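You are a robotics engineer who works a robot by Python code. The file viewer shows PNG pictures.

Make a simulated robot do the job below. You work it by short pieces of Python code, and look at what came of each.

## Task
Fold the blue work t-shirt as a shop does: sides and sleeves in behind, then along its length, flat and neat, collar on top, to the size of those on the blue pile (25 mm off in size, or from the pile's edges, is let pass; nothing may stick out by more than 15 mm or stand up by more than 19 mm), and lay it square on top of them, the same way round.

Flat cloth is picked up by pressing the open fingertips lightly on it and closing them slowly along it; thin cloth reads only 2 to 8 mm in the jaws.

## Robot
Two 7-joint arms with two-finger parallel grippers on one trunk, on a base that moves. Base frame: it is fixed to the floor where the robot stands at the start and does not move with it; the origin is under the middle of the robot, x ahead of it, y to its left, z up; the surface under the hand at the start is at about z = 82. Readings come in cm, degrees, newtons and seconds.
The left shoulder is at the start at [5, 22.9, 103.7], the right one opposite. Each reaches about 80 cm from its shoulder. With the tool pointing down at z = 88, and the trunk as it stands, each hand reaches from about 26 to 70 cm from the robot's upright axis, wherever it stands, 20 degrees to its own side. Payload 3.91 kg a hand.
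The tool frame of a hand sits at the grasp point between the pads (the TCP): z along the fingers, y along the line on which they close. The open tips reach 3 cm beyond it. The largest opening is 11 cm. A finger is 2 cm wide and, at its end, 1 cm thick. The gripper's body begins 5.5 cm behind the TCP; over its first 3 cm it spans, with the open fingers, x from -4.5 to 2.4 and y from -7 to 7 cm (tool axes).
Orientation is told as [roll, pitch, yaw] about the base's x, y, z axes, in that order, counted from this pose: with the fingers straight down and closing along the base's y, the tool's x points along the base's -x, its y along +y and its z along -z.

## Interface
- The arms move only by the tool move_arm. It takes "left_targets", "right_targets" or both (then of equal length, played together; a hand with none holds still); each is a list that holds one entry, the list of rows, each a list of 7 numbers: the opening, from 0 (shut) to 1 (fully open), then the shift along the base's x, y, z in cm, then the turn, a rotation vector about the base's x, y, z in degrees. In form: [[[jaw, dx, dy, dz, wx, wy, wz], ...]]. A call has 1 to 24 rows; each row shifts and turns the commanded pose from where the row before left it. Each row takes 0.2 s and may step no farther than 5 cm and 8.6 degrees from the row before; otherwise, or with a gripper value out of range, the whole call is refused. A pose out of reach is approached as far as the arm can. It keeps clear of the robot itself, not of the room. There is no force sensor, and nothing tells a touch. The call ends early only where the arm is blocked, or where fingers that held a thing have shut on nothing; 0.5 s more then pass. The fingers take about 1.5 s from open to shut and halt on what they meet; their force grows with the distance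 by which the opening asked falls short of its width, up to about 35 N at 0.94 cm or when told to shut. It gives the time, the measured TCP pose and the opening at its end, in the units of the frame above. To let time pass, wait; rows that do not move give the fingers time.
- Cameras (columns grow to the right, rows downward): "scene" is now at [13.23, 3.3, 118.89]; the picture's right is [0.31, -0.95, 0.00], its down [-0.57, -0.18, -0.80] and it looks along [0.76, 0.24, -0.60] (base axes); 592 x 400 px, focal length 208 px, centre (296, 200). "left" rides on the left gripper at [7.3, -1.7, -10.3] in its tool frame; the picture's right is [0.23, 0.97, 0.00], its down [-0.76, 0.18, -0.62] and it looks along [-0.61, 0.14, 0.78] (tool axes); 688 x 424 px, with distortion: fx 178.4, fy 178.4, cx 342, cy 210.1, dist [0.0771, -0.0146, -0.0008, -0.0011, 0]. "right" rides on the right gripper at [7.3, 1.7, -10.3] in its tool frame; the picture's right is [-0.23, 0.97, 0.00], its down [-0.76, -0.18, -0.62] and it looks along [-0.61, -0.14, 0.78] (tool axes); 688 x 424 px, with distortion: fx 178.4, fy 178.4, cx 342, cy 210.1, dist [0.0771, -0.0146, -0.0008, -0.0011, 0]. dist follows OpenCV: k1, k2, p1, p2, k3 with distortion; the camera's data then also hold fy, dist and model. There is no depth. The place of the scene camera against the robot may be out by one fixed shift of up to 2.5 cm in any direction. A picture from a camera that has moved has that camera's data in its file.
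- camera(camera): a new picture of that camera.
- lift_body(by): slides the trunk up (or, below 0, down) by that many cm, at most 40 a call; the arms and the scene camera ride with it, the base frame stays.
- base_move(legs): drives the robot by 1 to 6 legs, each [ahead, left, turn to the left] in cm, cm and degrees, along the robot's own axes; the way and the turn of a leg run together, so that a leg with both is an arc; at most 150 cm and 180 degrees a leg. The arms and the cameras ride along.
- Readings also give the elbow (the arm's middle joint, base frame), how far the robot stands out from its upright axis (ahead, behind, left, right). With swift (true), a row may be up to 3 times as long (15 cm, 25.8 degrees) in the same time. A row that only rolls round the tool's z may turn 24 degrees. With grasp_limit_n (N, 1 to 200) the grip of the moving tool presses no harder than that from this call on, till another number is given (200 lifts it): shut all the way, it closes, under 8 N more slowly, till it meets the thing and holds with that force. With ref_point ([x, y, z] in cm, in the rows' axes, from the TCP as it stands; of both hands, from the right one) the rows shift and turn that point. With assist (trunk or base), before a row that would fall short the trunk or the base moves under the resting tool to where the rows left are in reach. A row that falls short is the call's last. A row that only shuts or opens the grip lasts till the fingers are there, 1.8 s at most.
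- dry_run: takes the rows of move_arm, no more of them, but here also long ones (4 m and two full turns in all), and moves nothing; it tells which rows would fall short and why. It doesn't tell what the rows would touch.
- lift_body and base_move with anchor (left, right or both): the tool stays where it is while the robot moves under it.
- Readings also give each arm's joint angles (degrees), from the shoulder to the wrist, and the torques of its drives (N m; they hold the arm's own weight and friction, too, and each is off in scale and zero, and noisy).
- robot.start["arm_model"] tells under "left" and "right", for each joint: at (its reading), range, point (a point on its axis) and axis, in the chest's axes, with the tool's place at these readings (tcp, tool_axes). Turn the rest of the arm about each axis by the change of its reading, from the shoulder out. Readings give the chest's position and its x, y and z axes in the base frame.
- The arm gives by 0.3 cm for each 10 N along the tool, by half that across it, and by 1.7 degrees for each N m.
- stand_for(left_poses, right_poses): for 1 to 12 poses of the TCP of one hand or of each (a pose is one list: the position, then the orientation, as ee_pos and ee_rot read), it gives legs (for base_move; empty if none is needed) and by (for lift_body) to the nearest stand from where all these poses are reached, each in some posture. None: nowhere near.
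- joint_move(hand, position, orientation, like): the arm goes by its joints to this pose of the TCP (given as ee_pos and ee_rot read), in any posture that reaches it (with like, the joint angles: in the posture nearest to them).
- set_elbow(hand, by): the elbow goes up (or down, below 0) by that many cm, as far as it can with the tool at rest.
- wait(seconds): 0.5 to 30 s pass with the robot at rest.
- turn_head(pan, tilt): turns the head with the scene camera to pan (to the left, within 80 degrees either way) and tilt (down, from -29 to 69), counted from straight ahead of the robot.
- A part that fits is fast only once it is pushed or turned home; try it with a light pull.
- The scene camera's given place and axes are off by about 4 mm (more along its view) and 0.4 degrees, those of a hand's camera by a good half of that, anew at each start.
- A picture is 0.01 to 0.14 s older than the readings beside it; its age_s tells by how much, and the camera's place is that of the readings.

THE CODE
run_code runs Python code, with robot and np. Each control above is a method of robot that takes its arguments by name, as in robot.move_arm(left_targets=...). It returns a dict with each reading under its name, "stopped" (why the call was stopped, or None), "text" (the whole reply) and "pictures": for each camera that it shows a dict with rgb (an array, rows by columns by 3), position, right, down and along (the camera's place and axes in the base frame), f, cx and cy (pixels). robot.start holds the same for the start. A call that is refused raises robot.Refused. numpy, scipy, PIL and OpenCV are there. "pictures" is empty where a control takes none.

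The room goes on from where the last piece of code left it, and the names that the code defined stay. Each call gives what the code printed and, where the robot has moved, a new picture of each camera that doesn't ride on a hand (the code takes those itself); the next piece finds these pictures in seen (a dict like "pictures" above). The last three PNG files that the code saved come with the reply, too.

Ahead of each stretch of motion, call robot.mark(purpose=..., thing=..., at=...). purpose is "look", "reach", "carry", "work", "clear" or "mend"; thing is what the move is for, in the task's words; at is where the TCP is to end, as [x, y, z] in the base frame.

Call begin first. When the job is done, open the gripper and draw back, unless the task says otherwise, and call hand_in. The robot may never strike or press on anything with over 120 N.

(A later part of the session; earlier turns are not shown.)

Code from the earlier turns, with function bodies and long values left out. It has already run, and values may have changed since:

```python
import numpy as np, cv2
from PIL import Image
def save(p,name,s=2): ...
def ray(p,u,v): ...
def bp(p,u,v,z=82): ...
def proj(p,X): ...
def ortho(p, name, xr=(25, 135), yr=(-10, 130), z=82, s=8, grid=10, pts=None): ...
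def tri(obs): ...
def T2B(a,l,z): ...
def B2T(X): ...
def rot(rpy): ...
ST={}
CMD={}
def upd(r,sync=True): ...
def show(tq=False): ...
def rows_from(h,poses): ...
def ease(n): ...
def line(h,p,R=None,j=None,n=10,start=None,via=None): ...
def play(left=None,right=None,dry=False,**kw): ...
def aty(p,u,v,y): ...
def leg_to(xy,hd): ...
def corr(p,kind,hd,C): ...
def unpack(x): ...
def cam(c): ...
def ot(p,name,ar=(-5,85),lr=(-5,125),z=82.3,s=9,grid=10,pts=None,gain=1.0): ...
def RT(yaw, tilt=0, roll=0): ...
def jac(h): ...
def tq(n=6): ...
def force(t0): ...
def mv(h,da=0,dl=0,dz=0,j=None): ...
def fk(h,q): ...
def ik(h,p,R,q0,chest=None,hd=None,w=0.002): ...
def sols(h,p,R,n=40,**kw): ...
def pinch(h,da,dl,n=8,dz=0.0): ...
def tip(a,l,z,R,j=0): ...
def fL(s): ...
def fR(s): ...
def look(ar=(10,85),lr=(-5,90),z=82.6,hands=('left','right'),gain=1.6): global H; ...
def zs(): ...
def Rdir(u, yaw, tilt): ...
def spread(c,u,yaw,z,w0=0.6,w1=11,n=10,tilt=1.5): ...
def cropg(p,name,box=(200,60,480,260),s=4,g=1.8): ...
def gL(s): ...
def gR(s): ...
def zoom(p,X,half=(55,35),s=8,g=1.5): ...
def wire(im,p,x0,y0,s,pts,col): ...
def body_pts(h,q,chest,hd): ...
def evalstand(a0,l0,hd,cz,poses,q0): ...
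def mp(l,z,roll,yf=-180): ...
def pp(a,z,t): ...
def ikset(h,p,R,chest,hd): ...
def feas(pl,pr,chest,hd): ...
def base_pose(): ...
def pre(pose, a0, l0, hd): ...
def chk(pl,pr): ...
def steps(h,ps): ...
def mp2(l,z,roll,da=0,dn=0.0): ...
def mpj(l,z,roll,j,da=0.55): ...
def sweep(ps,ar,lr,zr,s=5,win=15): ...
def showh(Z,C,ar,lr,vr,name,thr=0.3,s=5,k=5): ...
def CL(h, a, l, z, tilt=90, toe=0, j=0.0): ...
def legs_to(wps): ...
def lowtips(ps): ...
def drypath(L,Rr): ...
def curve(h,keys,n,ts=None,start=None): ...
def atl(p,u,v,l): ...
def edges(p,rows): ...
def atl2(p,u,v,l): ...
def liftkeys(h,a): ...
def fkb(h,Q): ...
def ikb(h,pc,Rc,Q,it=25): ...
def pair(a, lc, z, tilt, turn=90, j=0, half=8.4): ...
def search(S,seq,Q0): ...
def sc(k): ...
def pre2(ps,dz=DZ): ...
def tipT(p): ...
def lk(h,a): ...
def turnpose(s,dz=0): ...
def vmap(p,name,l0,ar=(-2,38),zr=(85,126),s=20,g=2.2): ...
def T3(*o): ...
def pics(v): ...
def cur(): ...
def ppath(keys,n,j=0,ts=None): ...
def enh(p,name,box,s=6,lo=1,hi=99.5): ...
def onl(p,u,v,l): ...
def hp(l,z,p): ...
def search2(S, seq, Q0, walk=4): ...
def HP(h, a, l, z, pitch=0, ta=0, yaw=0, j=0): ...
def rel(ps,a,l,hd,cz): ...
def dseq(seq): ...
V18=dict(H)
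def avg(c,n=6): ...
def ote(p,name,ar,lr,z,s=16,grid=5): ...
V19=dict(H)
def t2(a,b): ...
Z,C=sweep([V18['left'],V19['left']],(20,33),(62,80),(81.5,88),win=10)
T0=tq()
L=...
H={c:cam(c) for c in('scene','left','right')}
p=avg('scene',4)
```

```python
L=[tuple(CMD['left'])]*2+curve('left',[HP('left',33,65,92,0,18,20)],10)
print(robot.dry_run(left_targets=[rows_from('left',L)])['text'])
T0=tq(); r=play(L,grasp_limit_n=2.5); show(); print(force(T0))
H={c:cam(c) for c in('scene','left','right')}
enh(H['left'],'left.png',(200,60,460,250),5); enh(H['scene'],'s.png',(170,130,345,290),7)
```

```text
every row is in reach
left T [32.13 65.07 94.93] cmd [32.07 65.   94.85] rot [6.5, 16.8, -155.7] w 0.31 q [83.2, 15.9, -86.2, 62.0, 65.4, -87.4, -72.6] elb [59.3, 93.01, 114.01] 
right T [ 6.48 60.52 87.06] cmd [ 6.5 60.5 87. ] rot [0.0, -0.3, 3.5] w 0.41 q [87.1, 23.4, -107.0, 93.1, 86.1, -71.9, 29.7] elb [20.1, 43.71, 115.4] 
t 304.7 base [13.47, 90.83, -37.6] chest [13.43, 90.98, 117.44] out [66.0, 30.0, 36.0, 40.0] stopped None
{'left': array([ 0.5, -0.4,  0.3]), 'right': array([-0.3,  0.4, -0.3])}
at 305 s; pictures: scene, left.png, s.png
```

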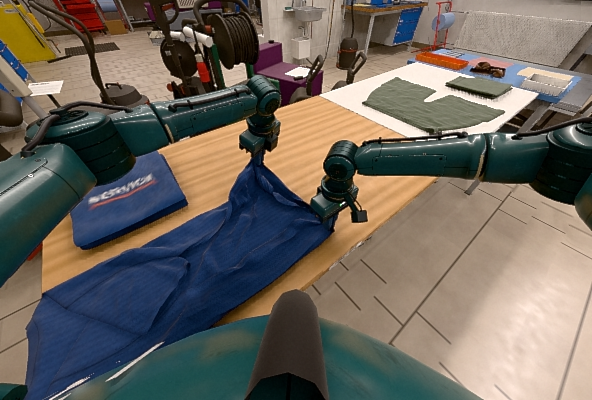

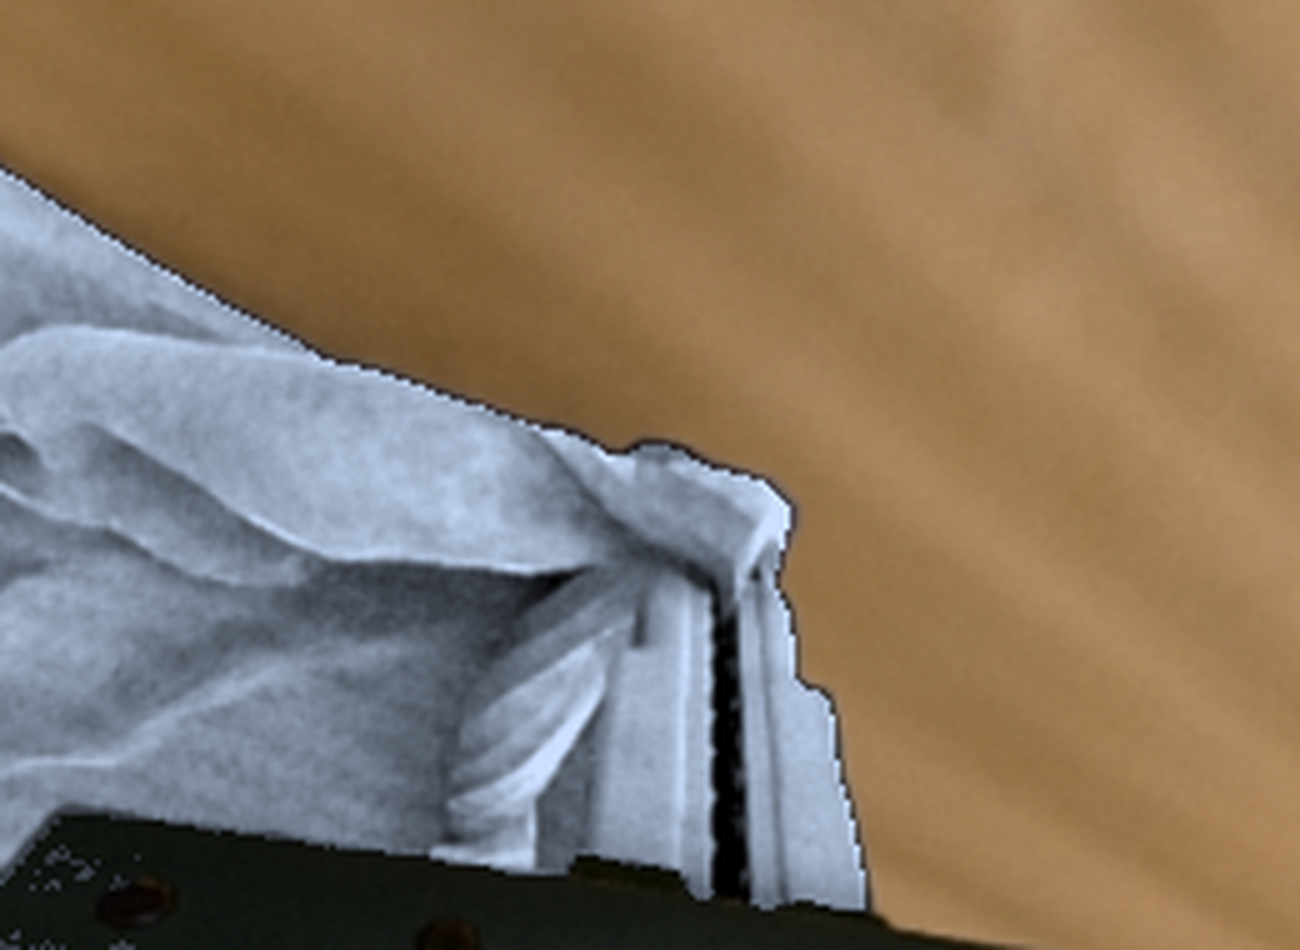

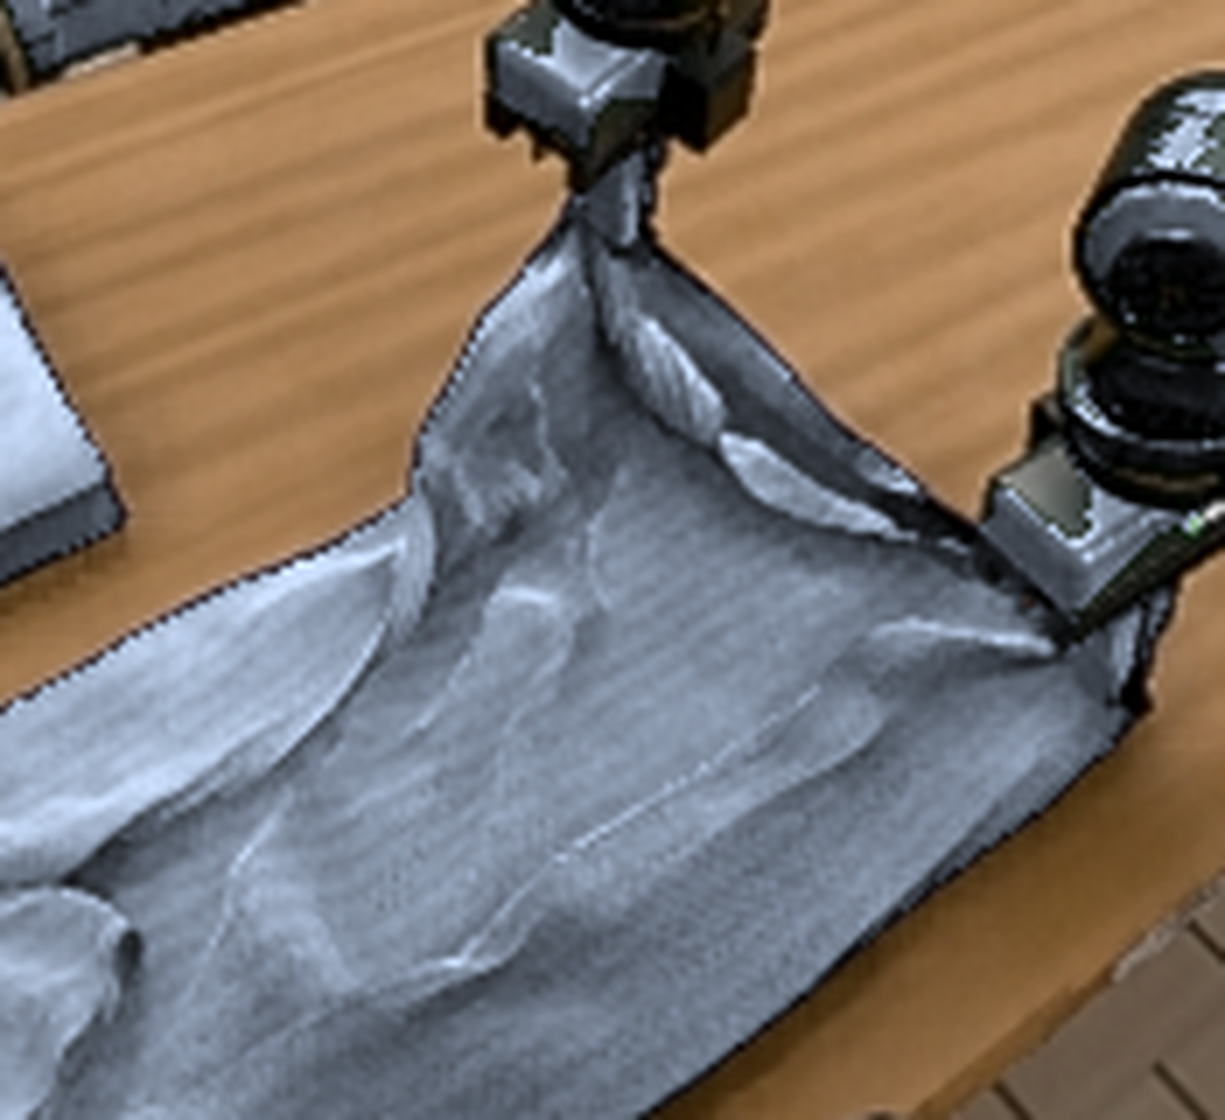

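```python
L=curve('left',[HP('left',38.5,64.3,94,0,26,45)],8)
txt=robot.dry_run(left_targets=[rows_from('left',L)])['text']; print(txt); assert 'every row' in txt
r=play(L,grasp_limit_n=6); show()
H={c:cam(c) for c in('scene','left','right')}
enh(H['left'],'left.png',(100,40,460,260),4); enh(H['scene'],'s.png',(90,120,345,330),5)
```

```text
every row is in reach
left T [37.19 64.36 96.67] cmd [37.18 64.3  96.7 ] rot [18.9, 18.1, -128.6] w 0.29 q [84.0, 13.0, -85.2, 52.6, 57.7, -85.1, -53.4] elb [58.6, 91.49, 114.4] 
right T [ 6.52 60.52 87.07] cmd [ 6.5 60.5 87. ] rot [0.0, -0.4, 3.5] w 0.41 q [87.2, 23.4, -107.0, 93.1, 86.1, -71.8, 29.8] elb [20.1, 43.71, 115.4] 
t 306.9 base [13.47, 90.83, -37.6] chest [13.43, 90.97, 117.44] out [70.0, 30.0, 34.0, 40.0] stopped None
at 307 s; pictures: scene, left.png, s.png
```

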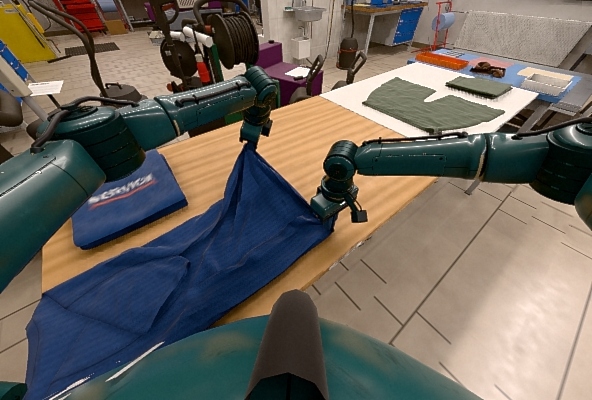

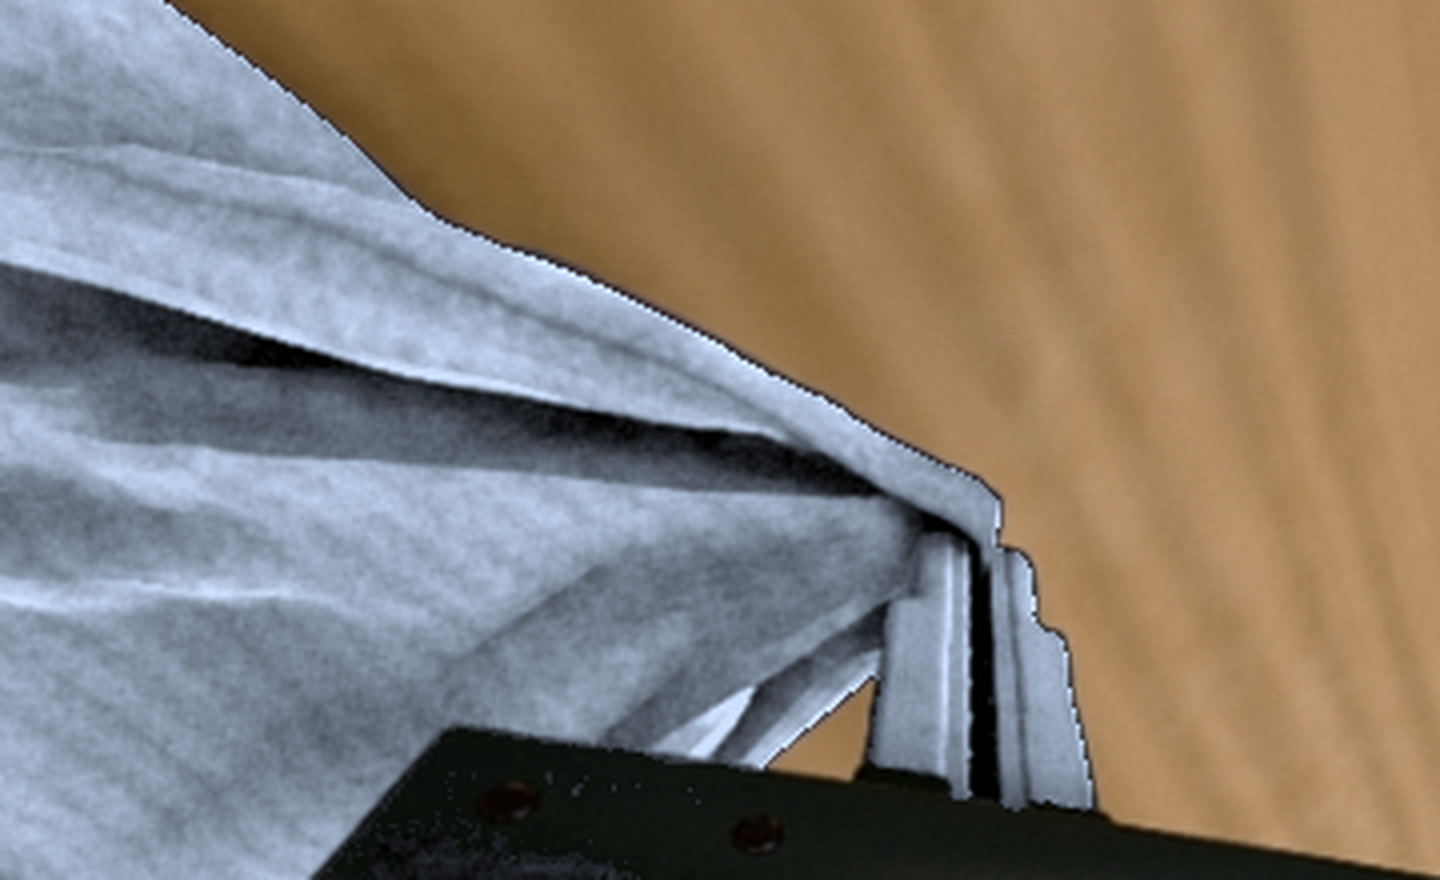

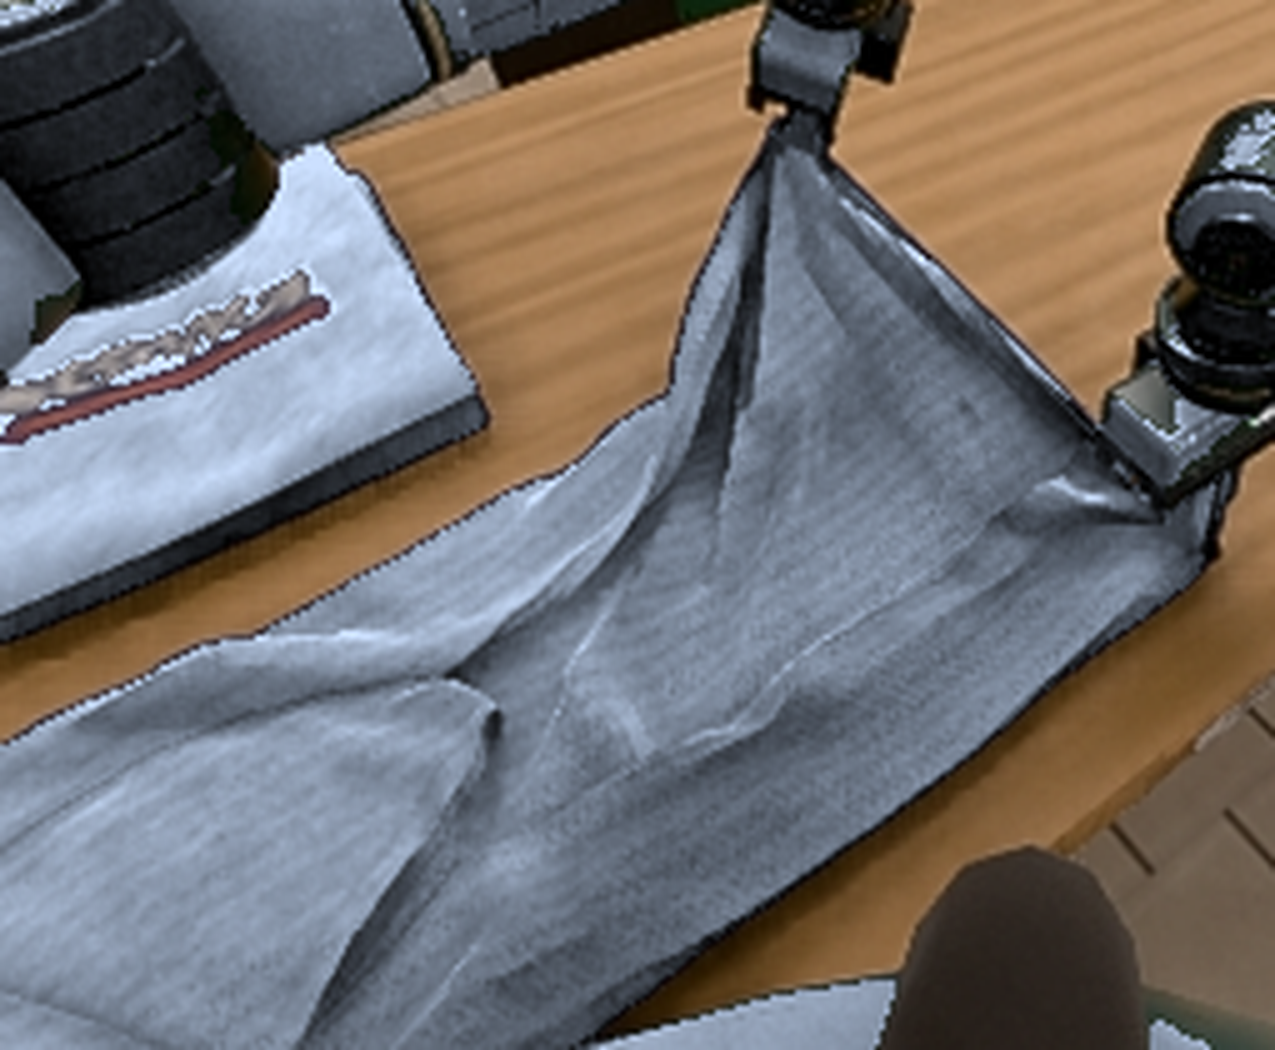

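```python
L=curve('left',[HP('left',33.3,62,93.3,0,20,60),HP('left',30,60.7,92,0,15,72),HP('left',25.5,60.1,88.7,0,11,83),HP('left',21.3,60.2,84.2,0,8,90)],16)
txt=robot.dry_run(left_targets=[rows_from('left',L)])['text']; print(steps('left',L),txt); chk(L,[CMD['right']]*len(L)); assert 'every row' in txt
r=play(L); show()
H={c:cam(c) for c in('scene','left','right')}
enh(H['left'],'left.png',(150,0,550,260),3); enh(H['scene'],'s.png',(90,140,345,330),5); ote(H['left'],'a.png',(0,40),(54,100),83,s=22)
```

```text
(np.float64(1.73), np.float64(4.18)) every row is in reach
arm gap [14, 12, 10, 9, 7, 4, 3, 1]
left T [20.88 60.19 87.17] cmd [20.88 60.2  87.17] rot [8.0, 0.2, -86.9] w 0.29 q [71.8, 3.1, -79.6, 56.0, 61.8, -87.9, 2.7] elb [54.7, 87.8, 108.11] 
right T [ 6.48 60.51 87.06] cmd [ 6.5 60.5 87. ] rot [0.0, -0.3, 3.4] w 0.41 q [87.2, 23.4, -107.0, 93.1, 86.1, -71.9, 29.8] elb [20.1, 43.71, 115.4] 
t 310.9 base [13.47, 90.83, -37.6] chest [13.42, 90.97, 117.42] out [62.0, 30.0, 30.0, 40.0] stopped None
at 311 s; pictures: scene, left.png, s.png, a.png
```

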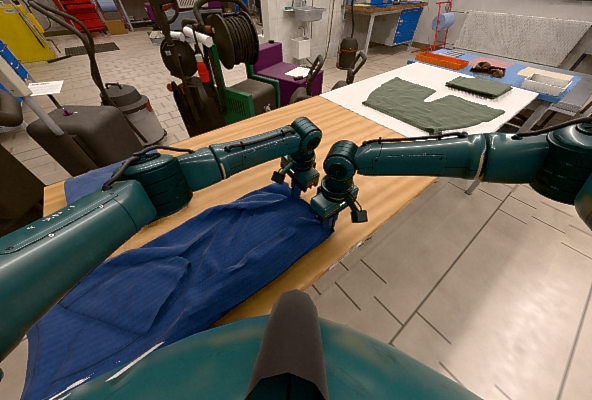

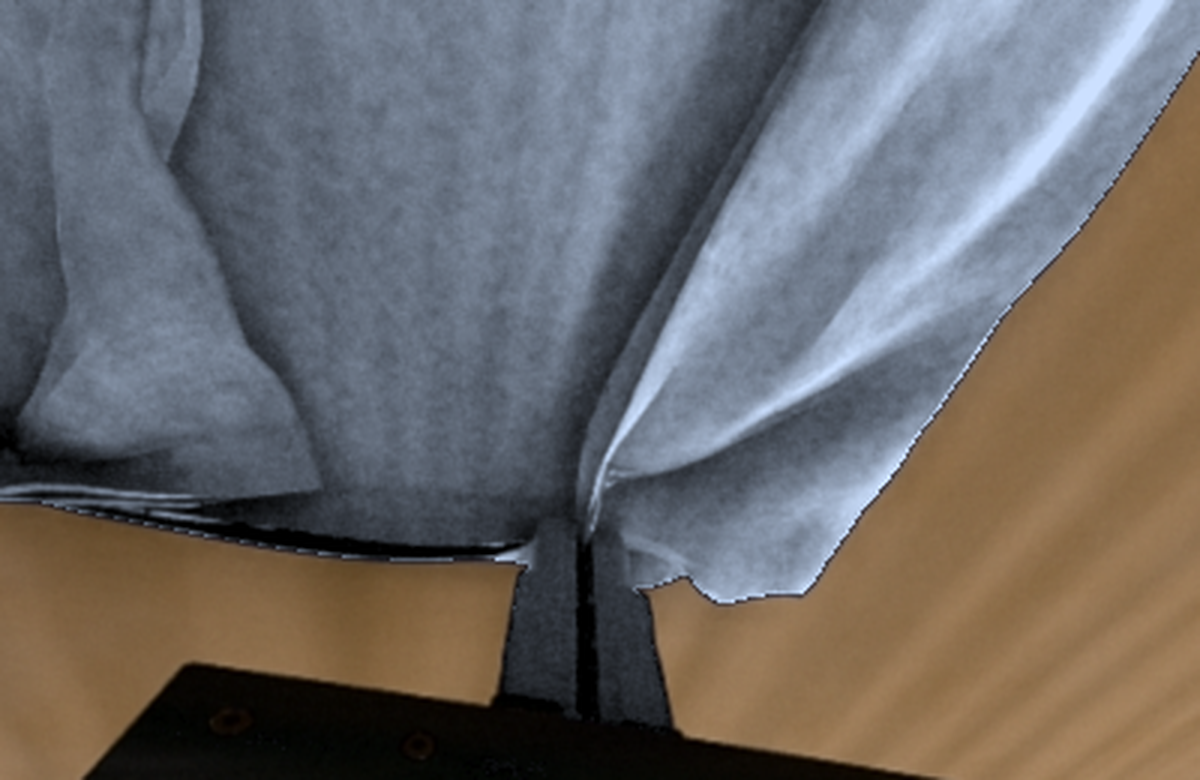

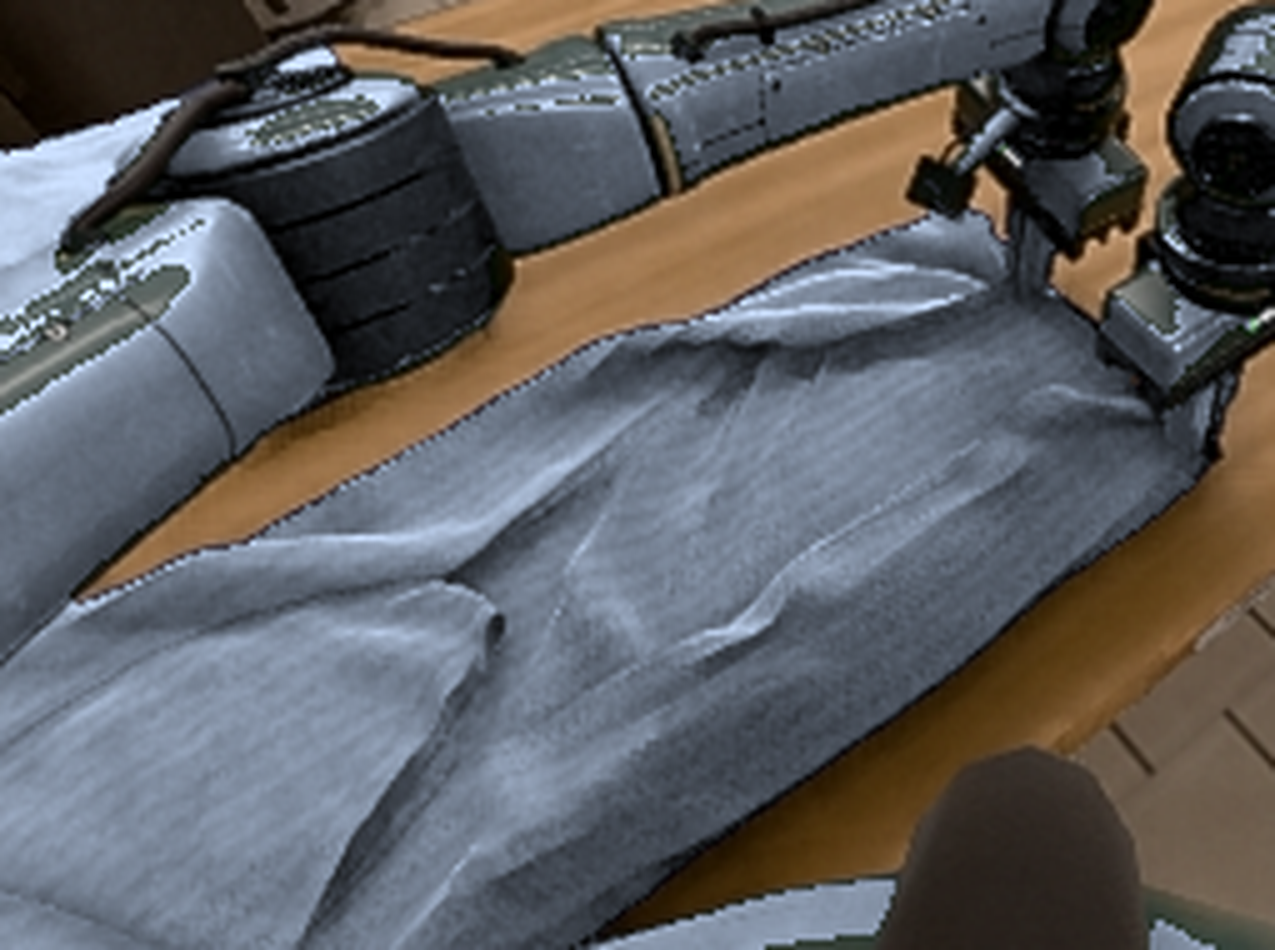

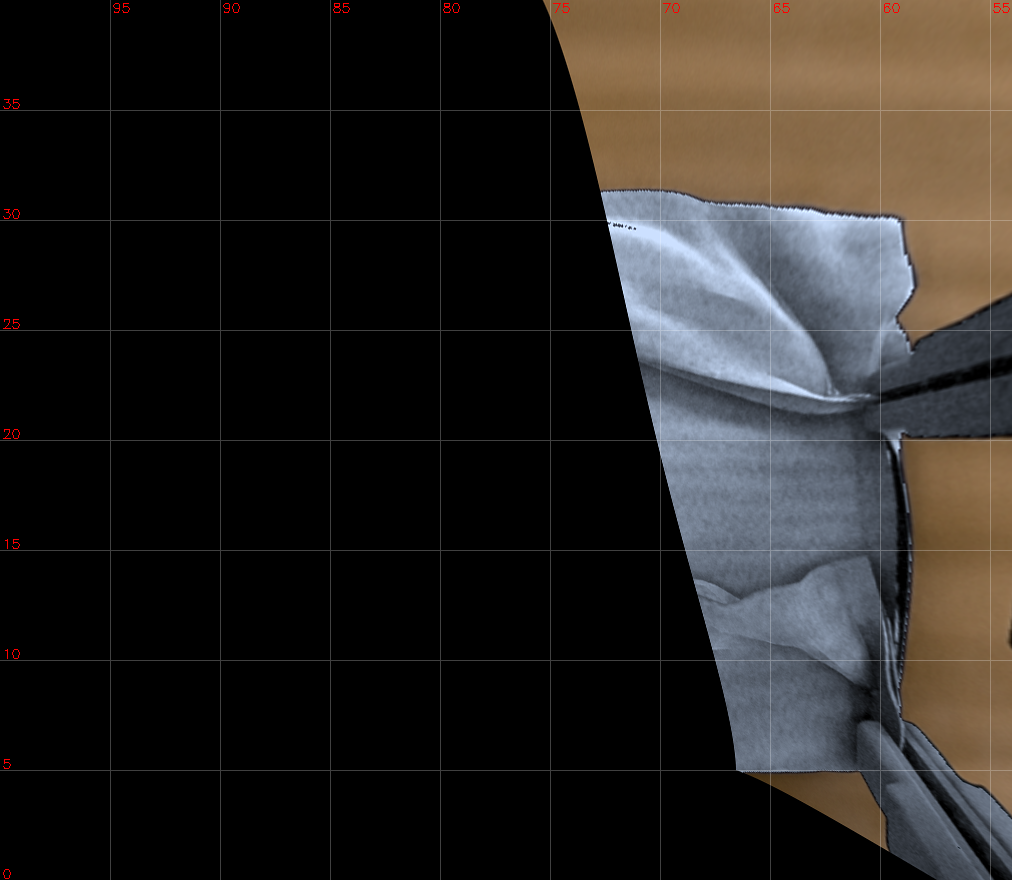

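```python
p=avg('scene',4); ote(p,'a.png',(-1,38),(55,115),83,s=24); enh(p,'s.png',(150,165,330,290),8)
```

```text
at 311 s; pictures: a.png, s.png
```

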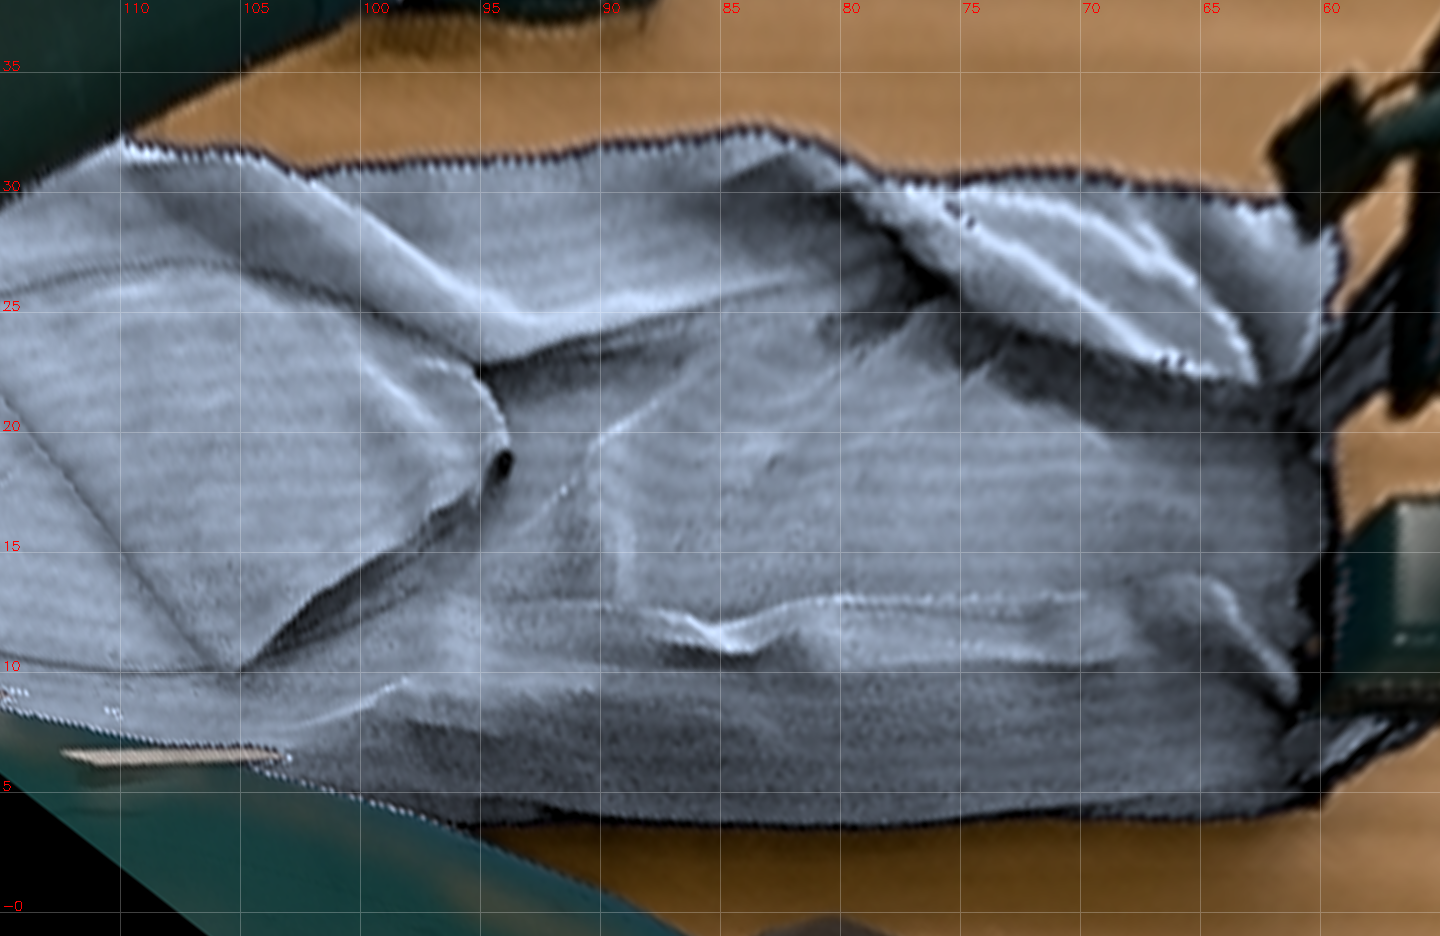

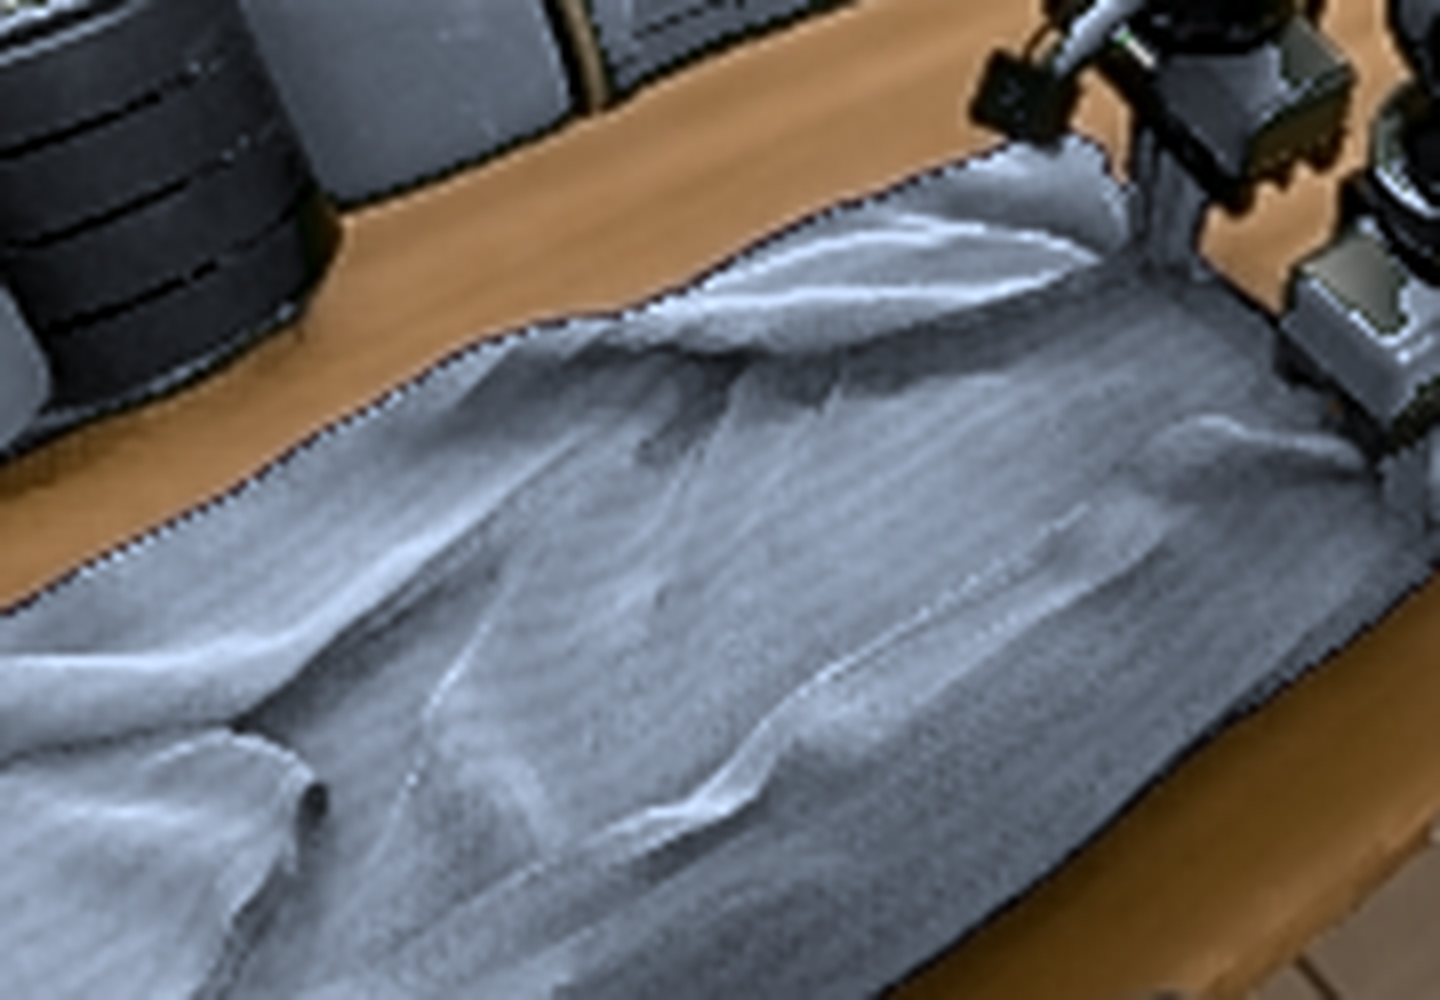

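```python
p=cam('scene')
ims=[ote(q,None,(-1,38),(98,130),83,s=15) for q in(V18['scene'],V19['scene'],p)]
Image.fromarray(np.hstack(ims)).save('a.png')
```

```text
at 311 s; pictures: a.png
```

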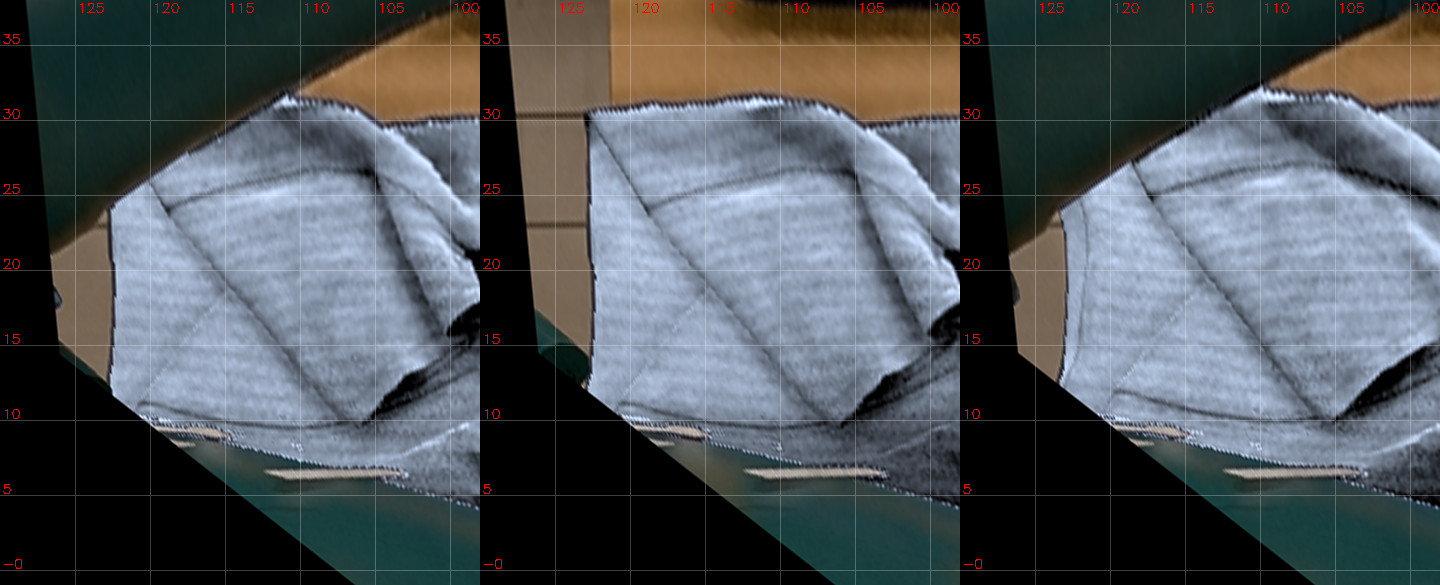

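```python
L=curve('left',[HP('left',20.7,58.6,86.5,0,4,90),HP('left',20.6,56.4,85.2,0,4,90)],10)
Rr=curve('right',[HP('right',6.3,58.0,84.0)],10)
txt=drypath(L,Rr); print(txt); chk(L,Rr); assert 'every row' in txt
r=play(L,Rr); show()
H={c:cam(c) for c in('scene','left','right')}
ote(H['scene'],'a.png',(-1,38),(52,126),83,s=20); enh(H['left'],'left.png',(150,0,550,260),3); enh(H['scene'],'s.png',(150,165,340,290),8)
```

```text
every row is in reach
arm gap [1, 2, 2, 2, 2]
left T [20.45 56.52 88.21] cmd [20.39 56.4  88.19] rot [4.0, -0.1, -86.6] w 0.29 q [74.4, -7.1, -76.5, 37.0, 64.5, -86.2, -5.9] elb [51.21, 83.48, 109.71] 
right T [ 6.27 57.99 87.05] cmd [ 6.3 58.  87. ] rot [0.0, -0.3, 3.4] w 0.41 q [87.0, 25.7, -106.6, 91.2, 86.7, -71.9, 25.5] elb [19.12, 43.0, 115.3] 
t 313.4 base [13.47, 90.83, -37.6] chest [13.43, 90.97, 117.42] out [64.0, 30.0, 30.0, 41.0] stopped None
at 313 s; pictures: scene, a.png, left.png, s.png
```

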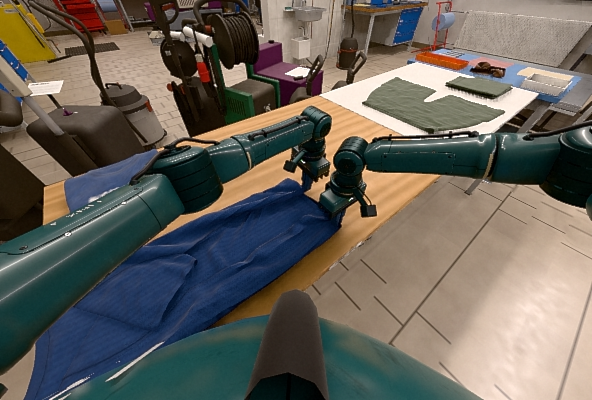

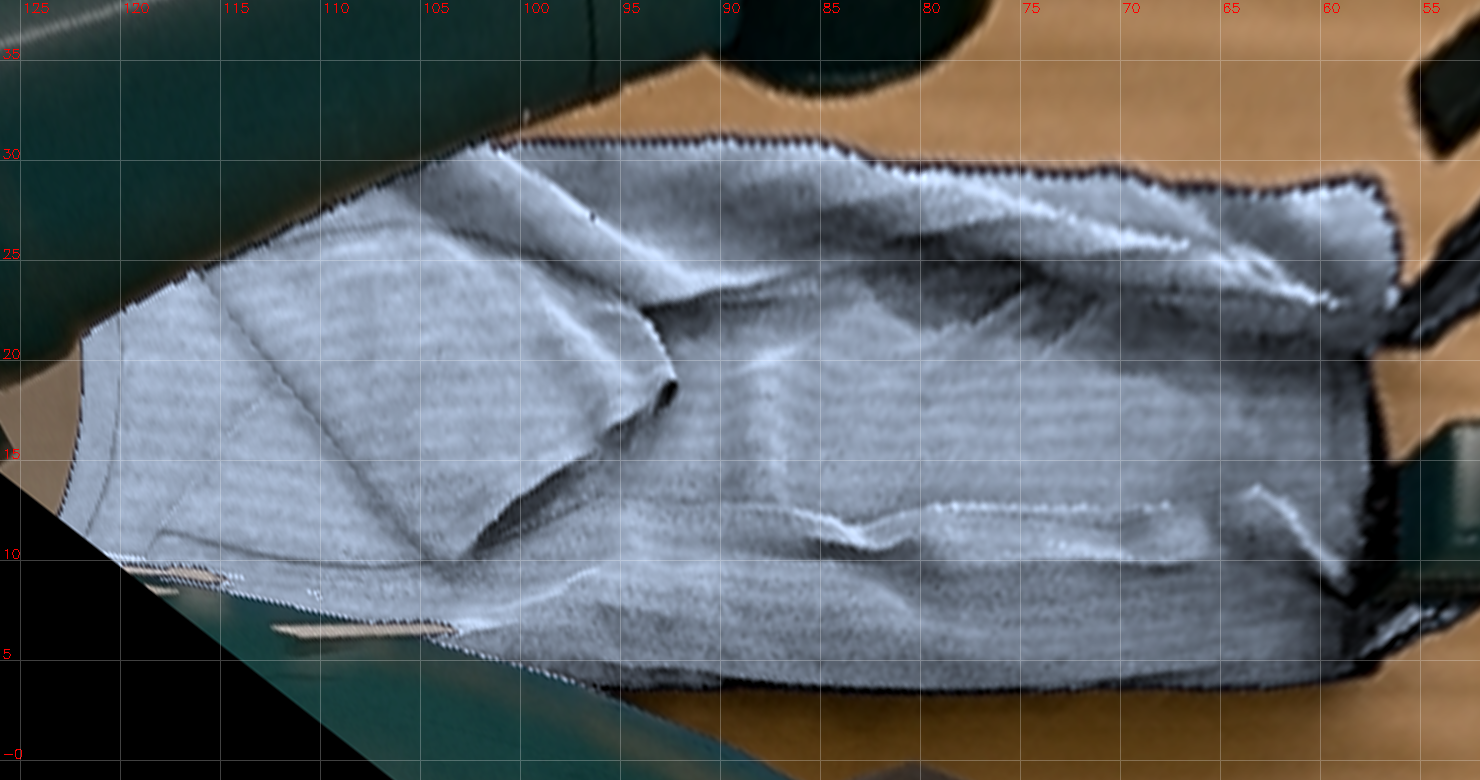

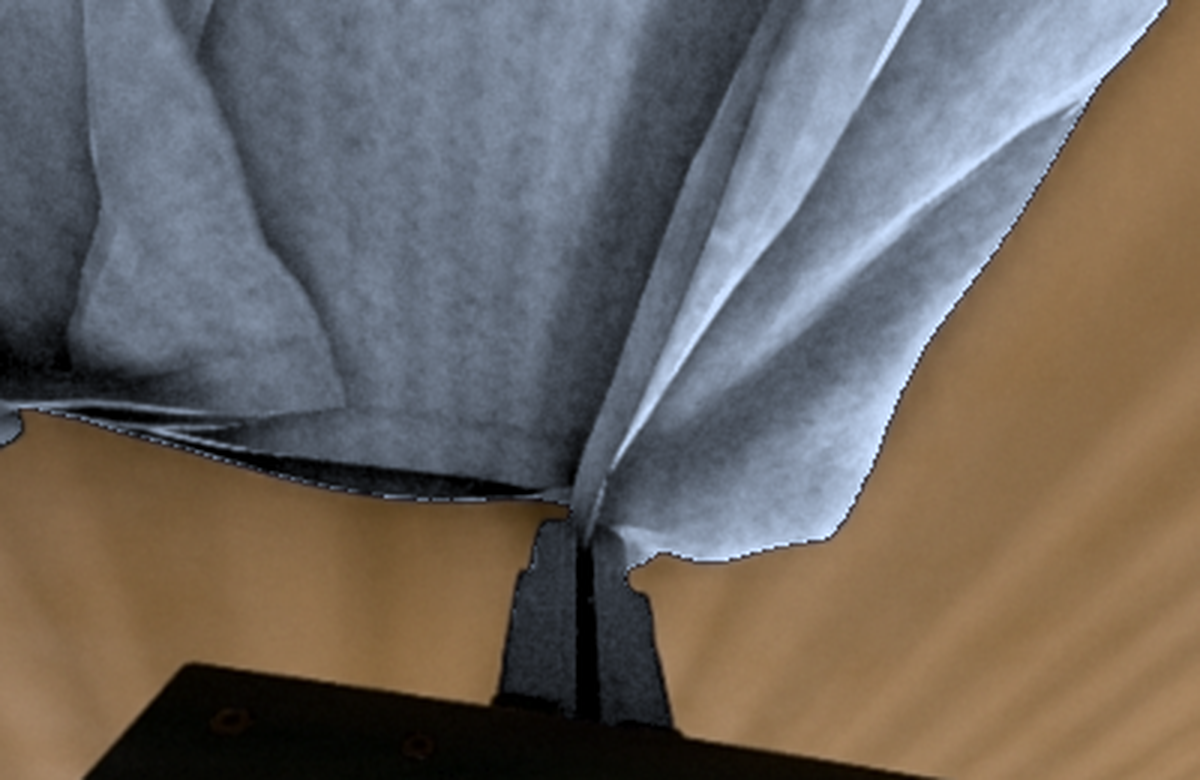

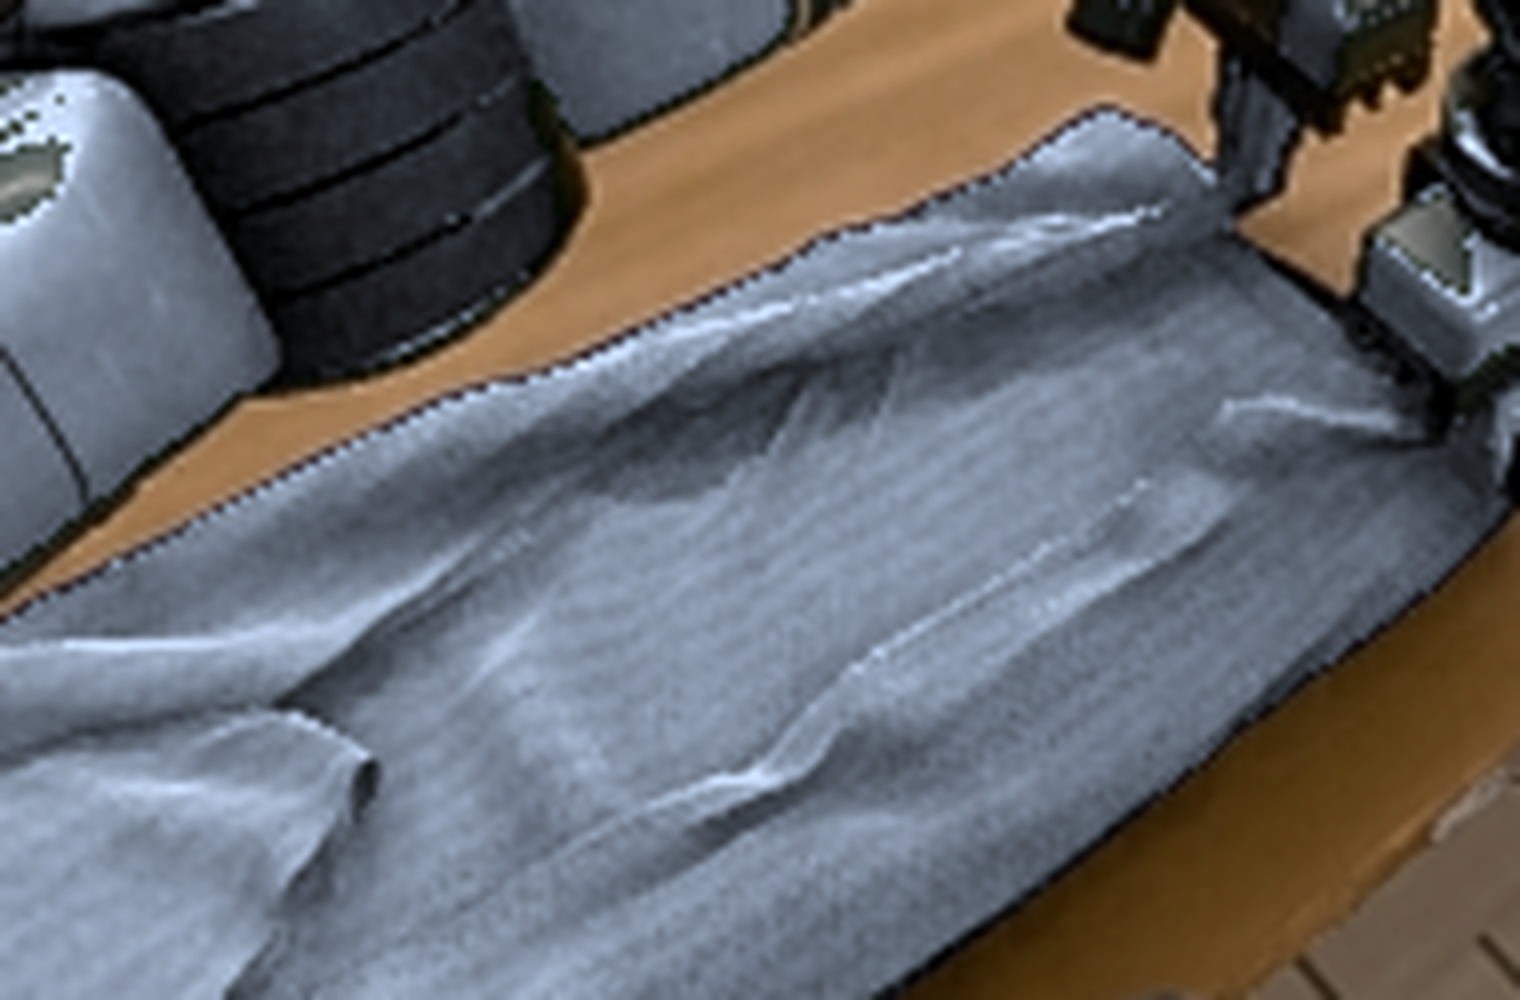

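```python
L=curve('left',[HP('left',20.5,57.0,83.3,0,4,90)],3)+[HP('left',20.5,57.0,83.3,0,4,90,.12),HP('left',20.5,57.0,83.6,0,4,90,.2)]
L+=curve('left',[HP('left',20.7,57.2,88,0,4,90,.2),HP('left',25,68,94,0,2,90,.15),HP('left',26,80,95,0,0,90,.1)],13,ts=[0,.25,.65,1],start=L[-1])
txt=robot.dry_run(left_targets=[rows_from('left',L)])['text']; print(steps('left',L),txt); assert 'every row' in txt
r=play(L,grasp_limit_n=200); show()
H={c:cam(c) for c in('scene','left','right')}; V20=dict(H)
ote(H['scene'],'a.png',(-1,38),(52,126),83,s=20); ote(H['left'],'left.png',(-1,38),(52,126),83,s=20)
```

```text
(np.float64(3.9), np.float64(0.51)) every row is in reach
left T [25.96 80.1  98.01] cmd [26. 80. 98.] rot [0.3, -0.1, -86.6] w 1.13 q [71.3, 42.6, -65.8, 99.7, 77.9, -103.0, 3.6] elb [61.6, 107.61, 110.6] 
right T [ 6.26 58.01 87.05] cmd [ 6.3 58.  87. ] rot [0.0, -0.3, 3.4] w 0.41 q [86.9, 25.6, -106.7, 91.1, 86.6, -71.8, 25.5] elb [19.09, 43.0, 115.4] 
t 318.6 base [13.47, 90.83, -37.6] chest [13.42, 90.99, 117.53] out [53.0, 30.0, 50.0, 41.0] stopped None
at 319 s; pictures: scene, a.png, left.png
```

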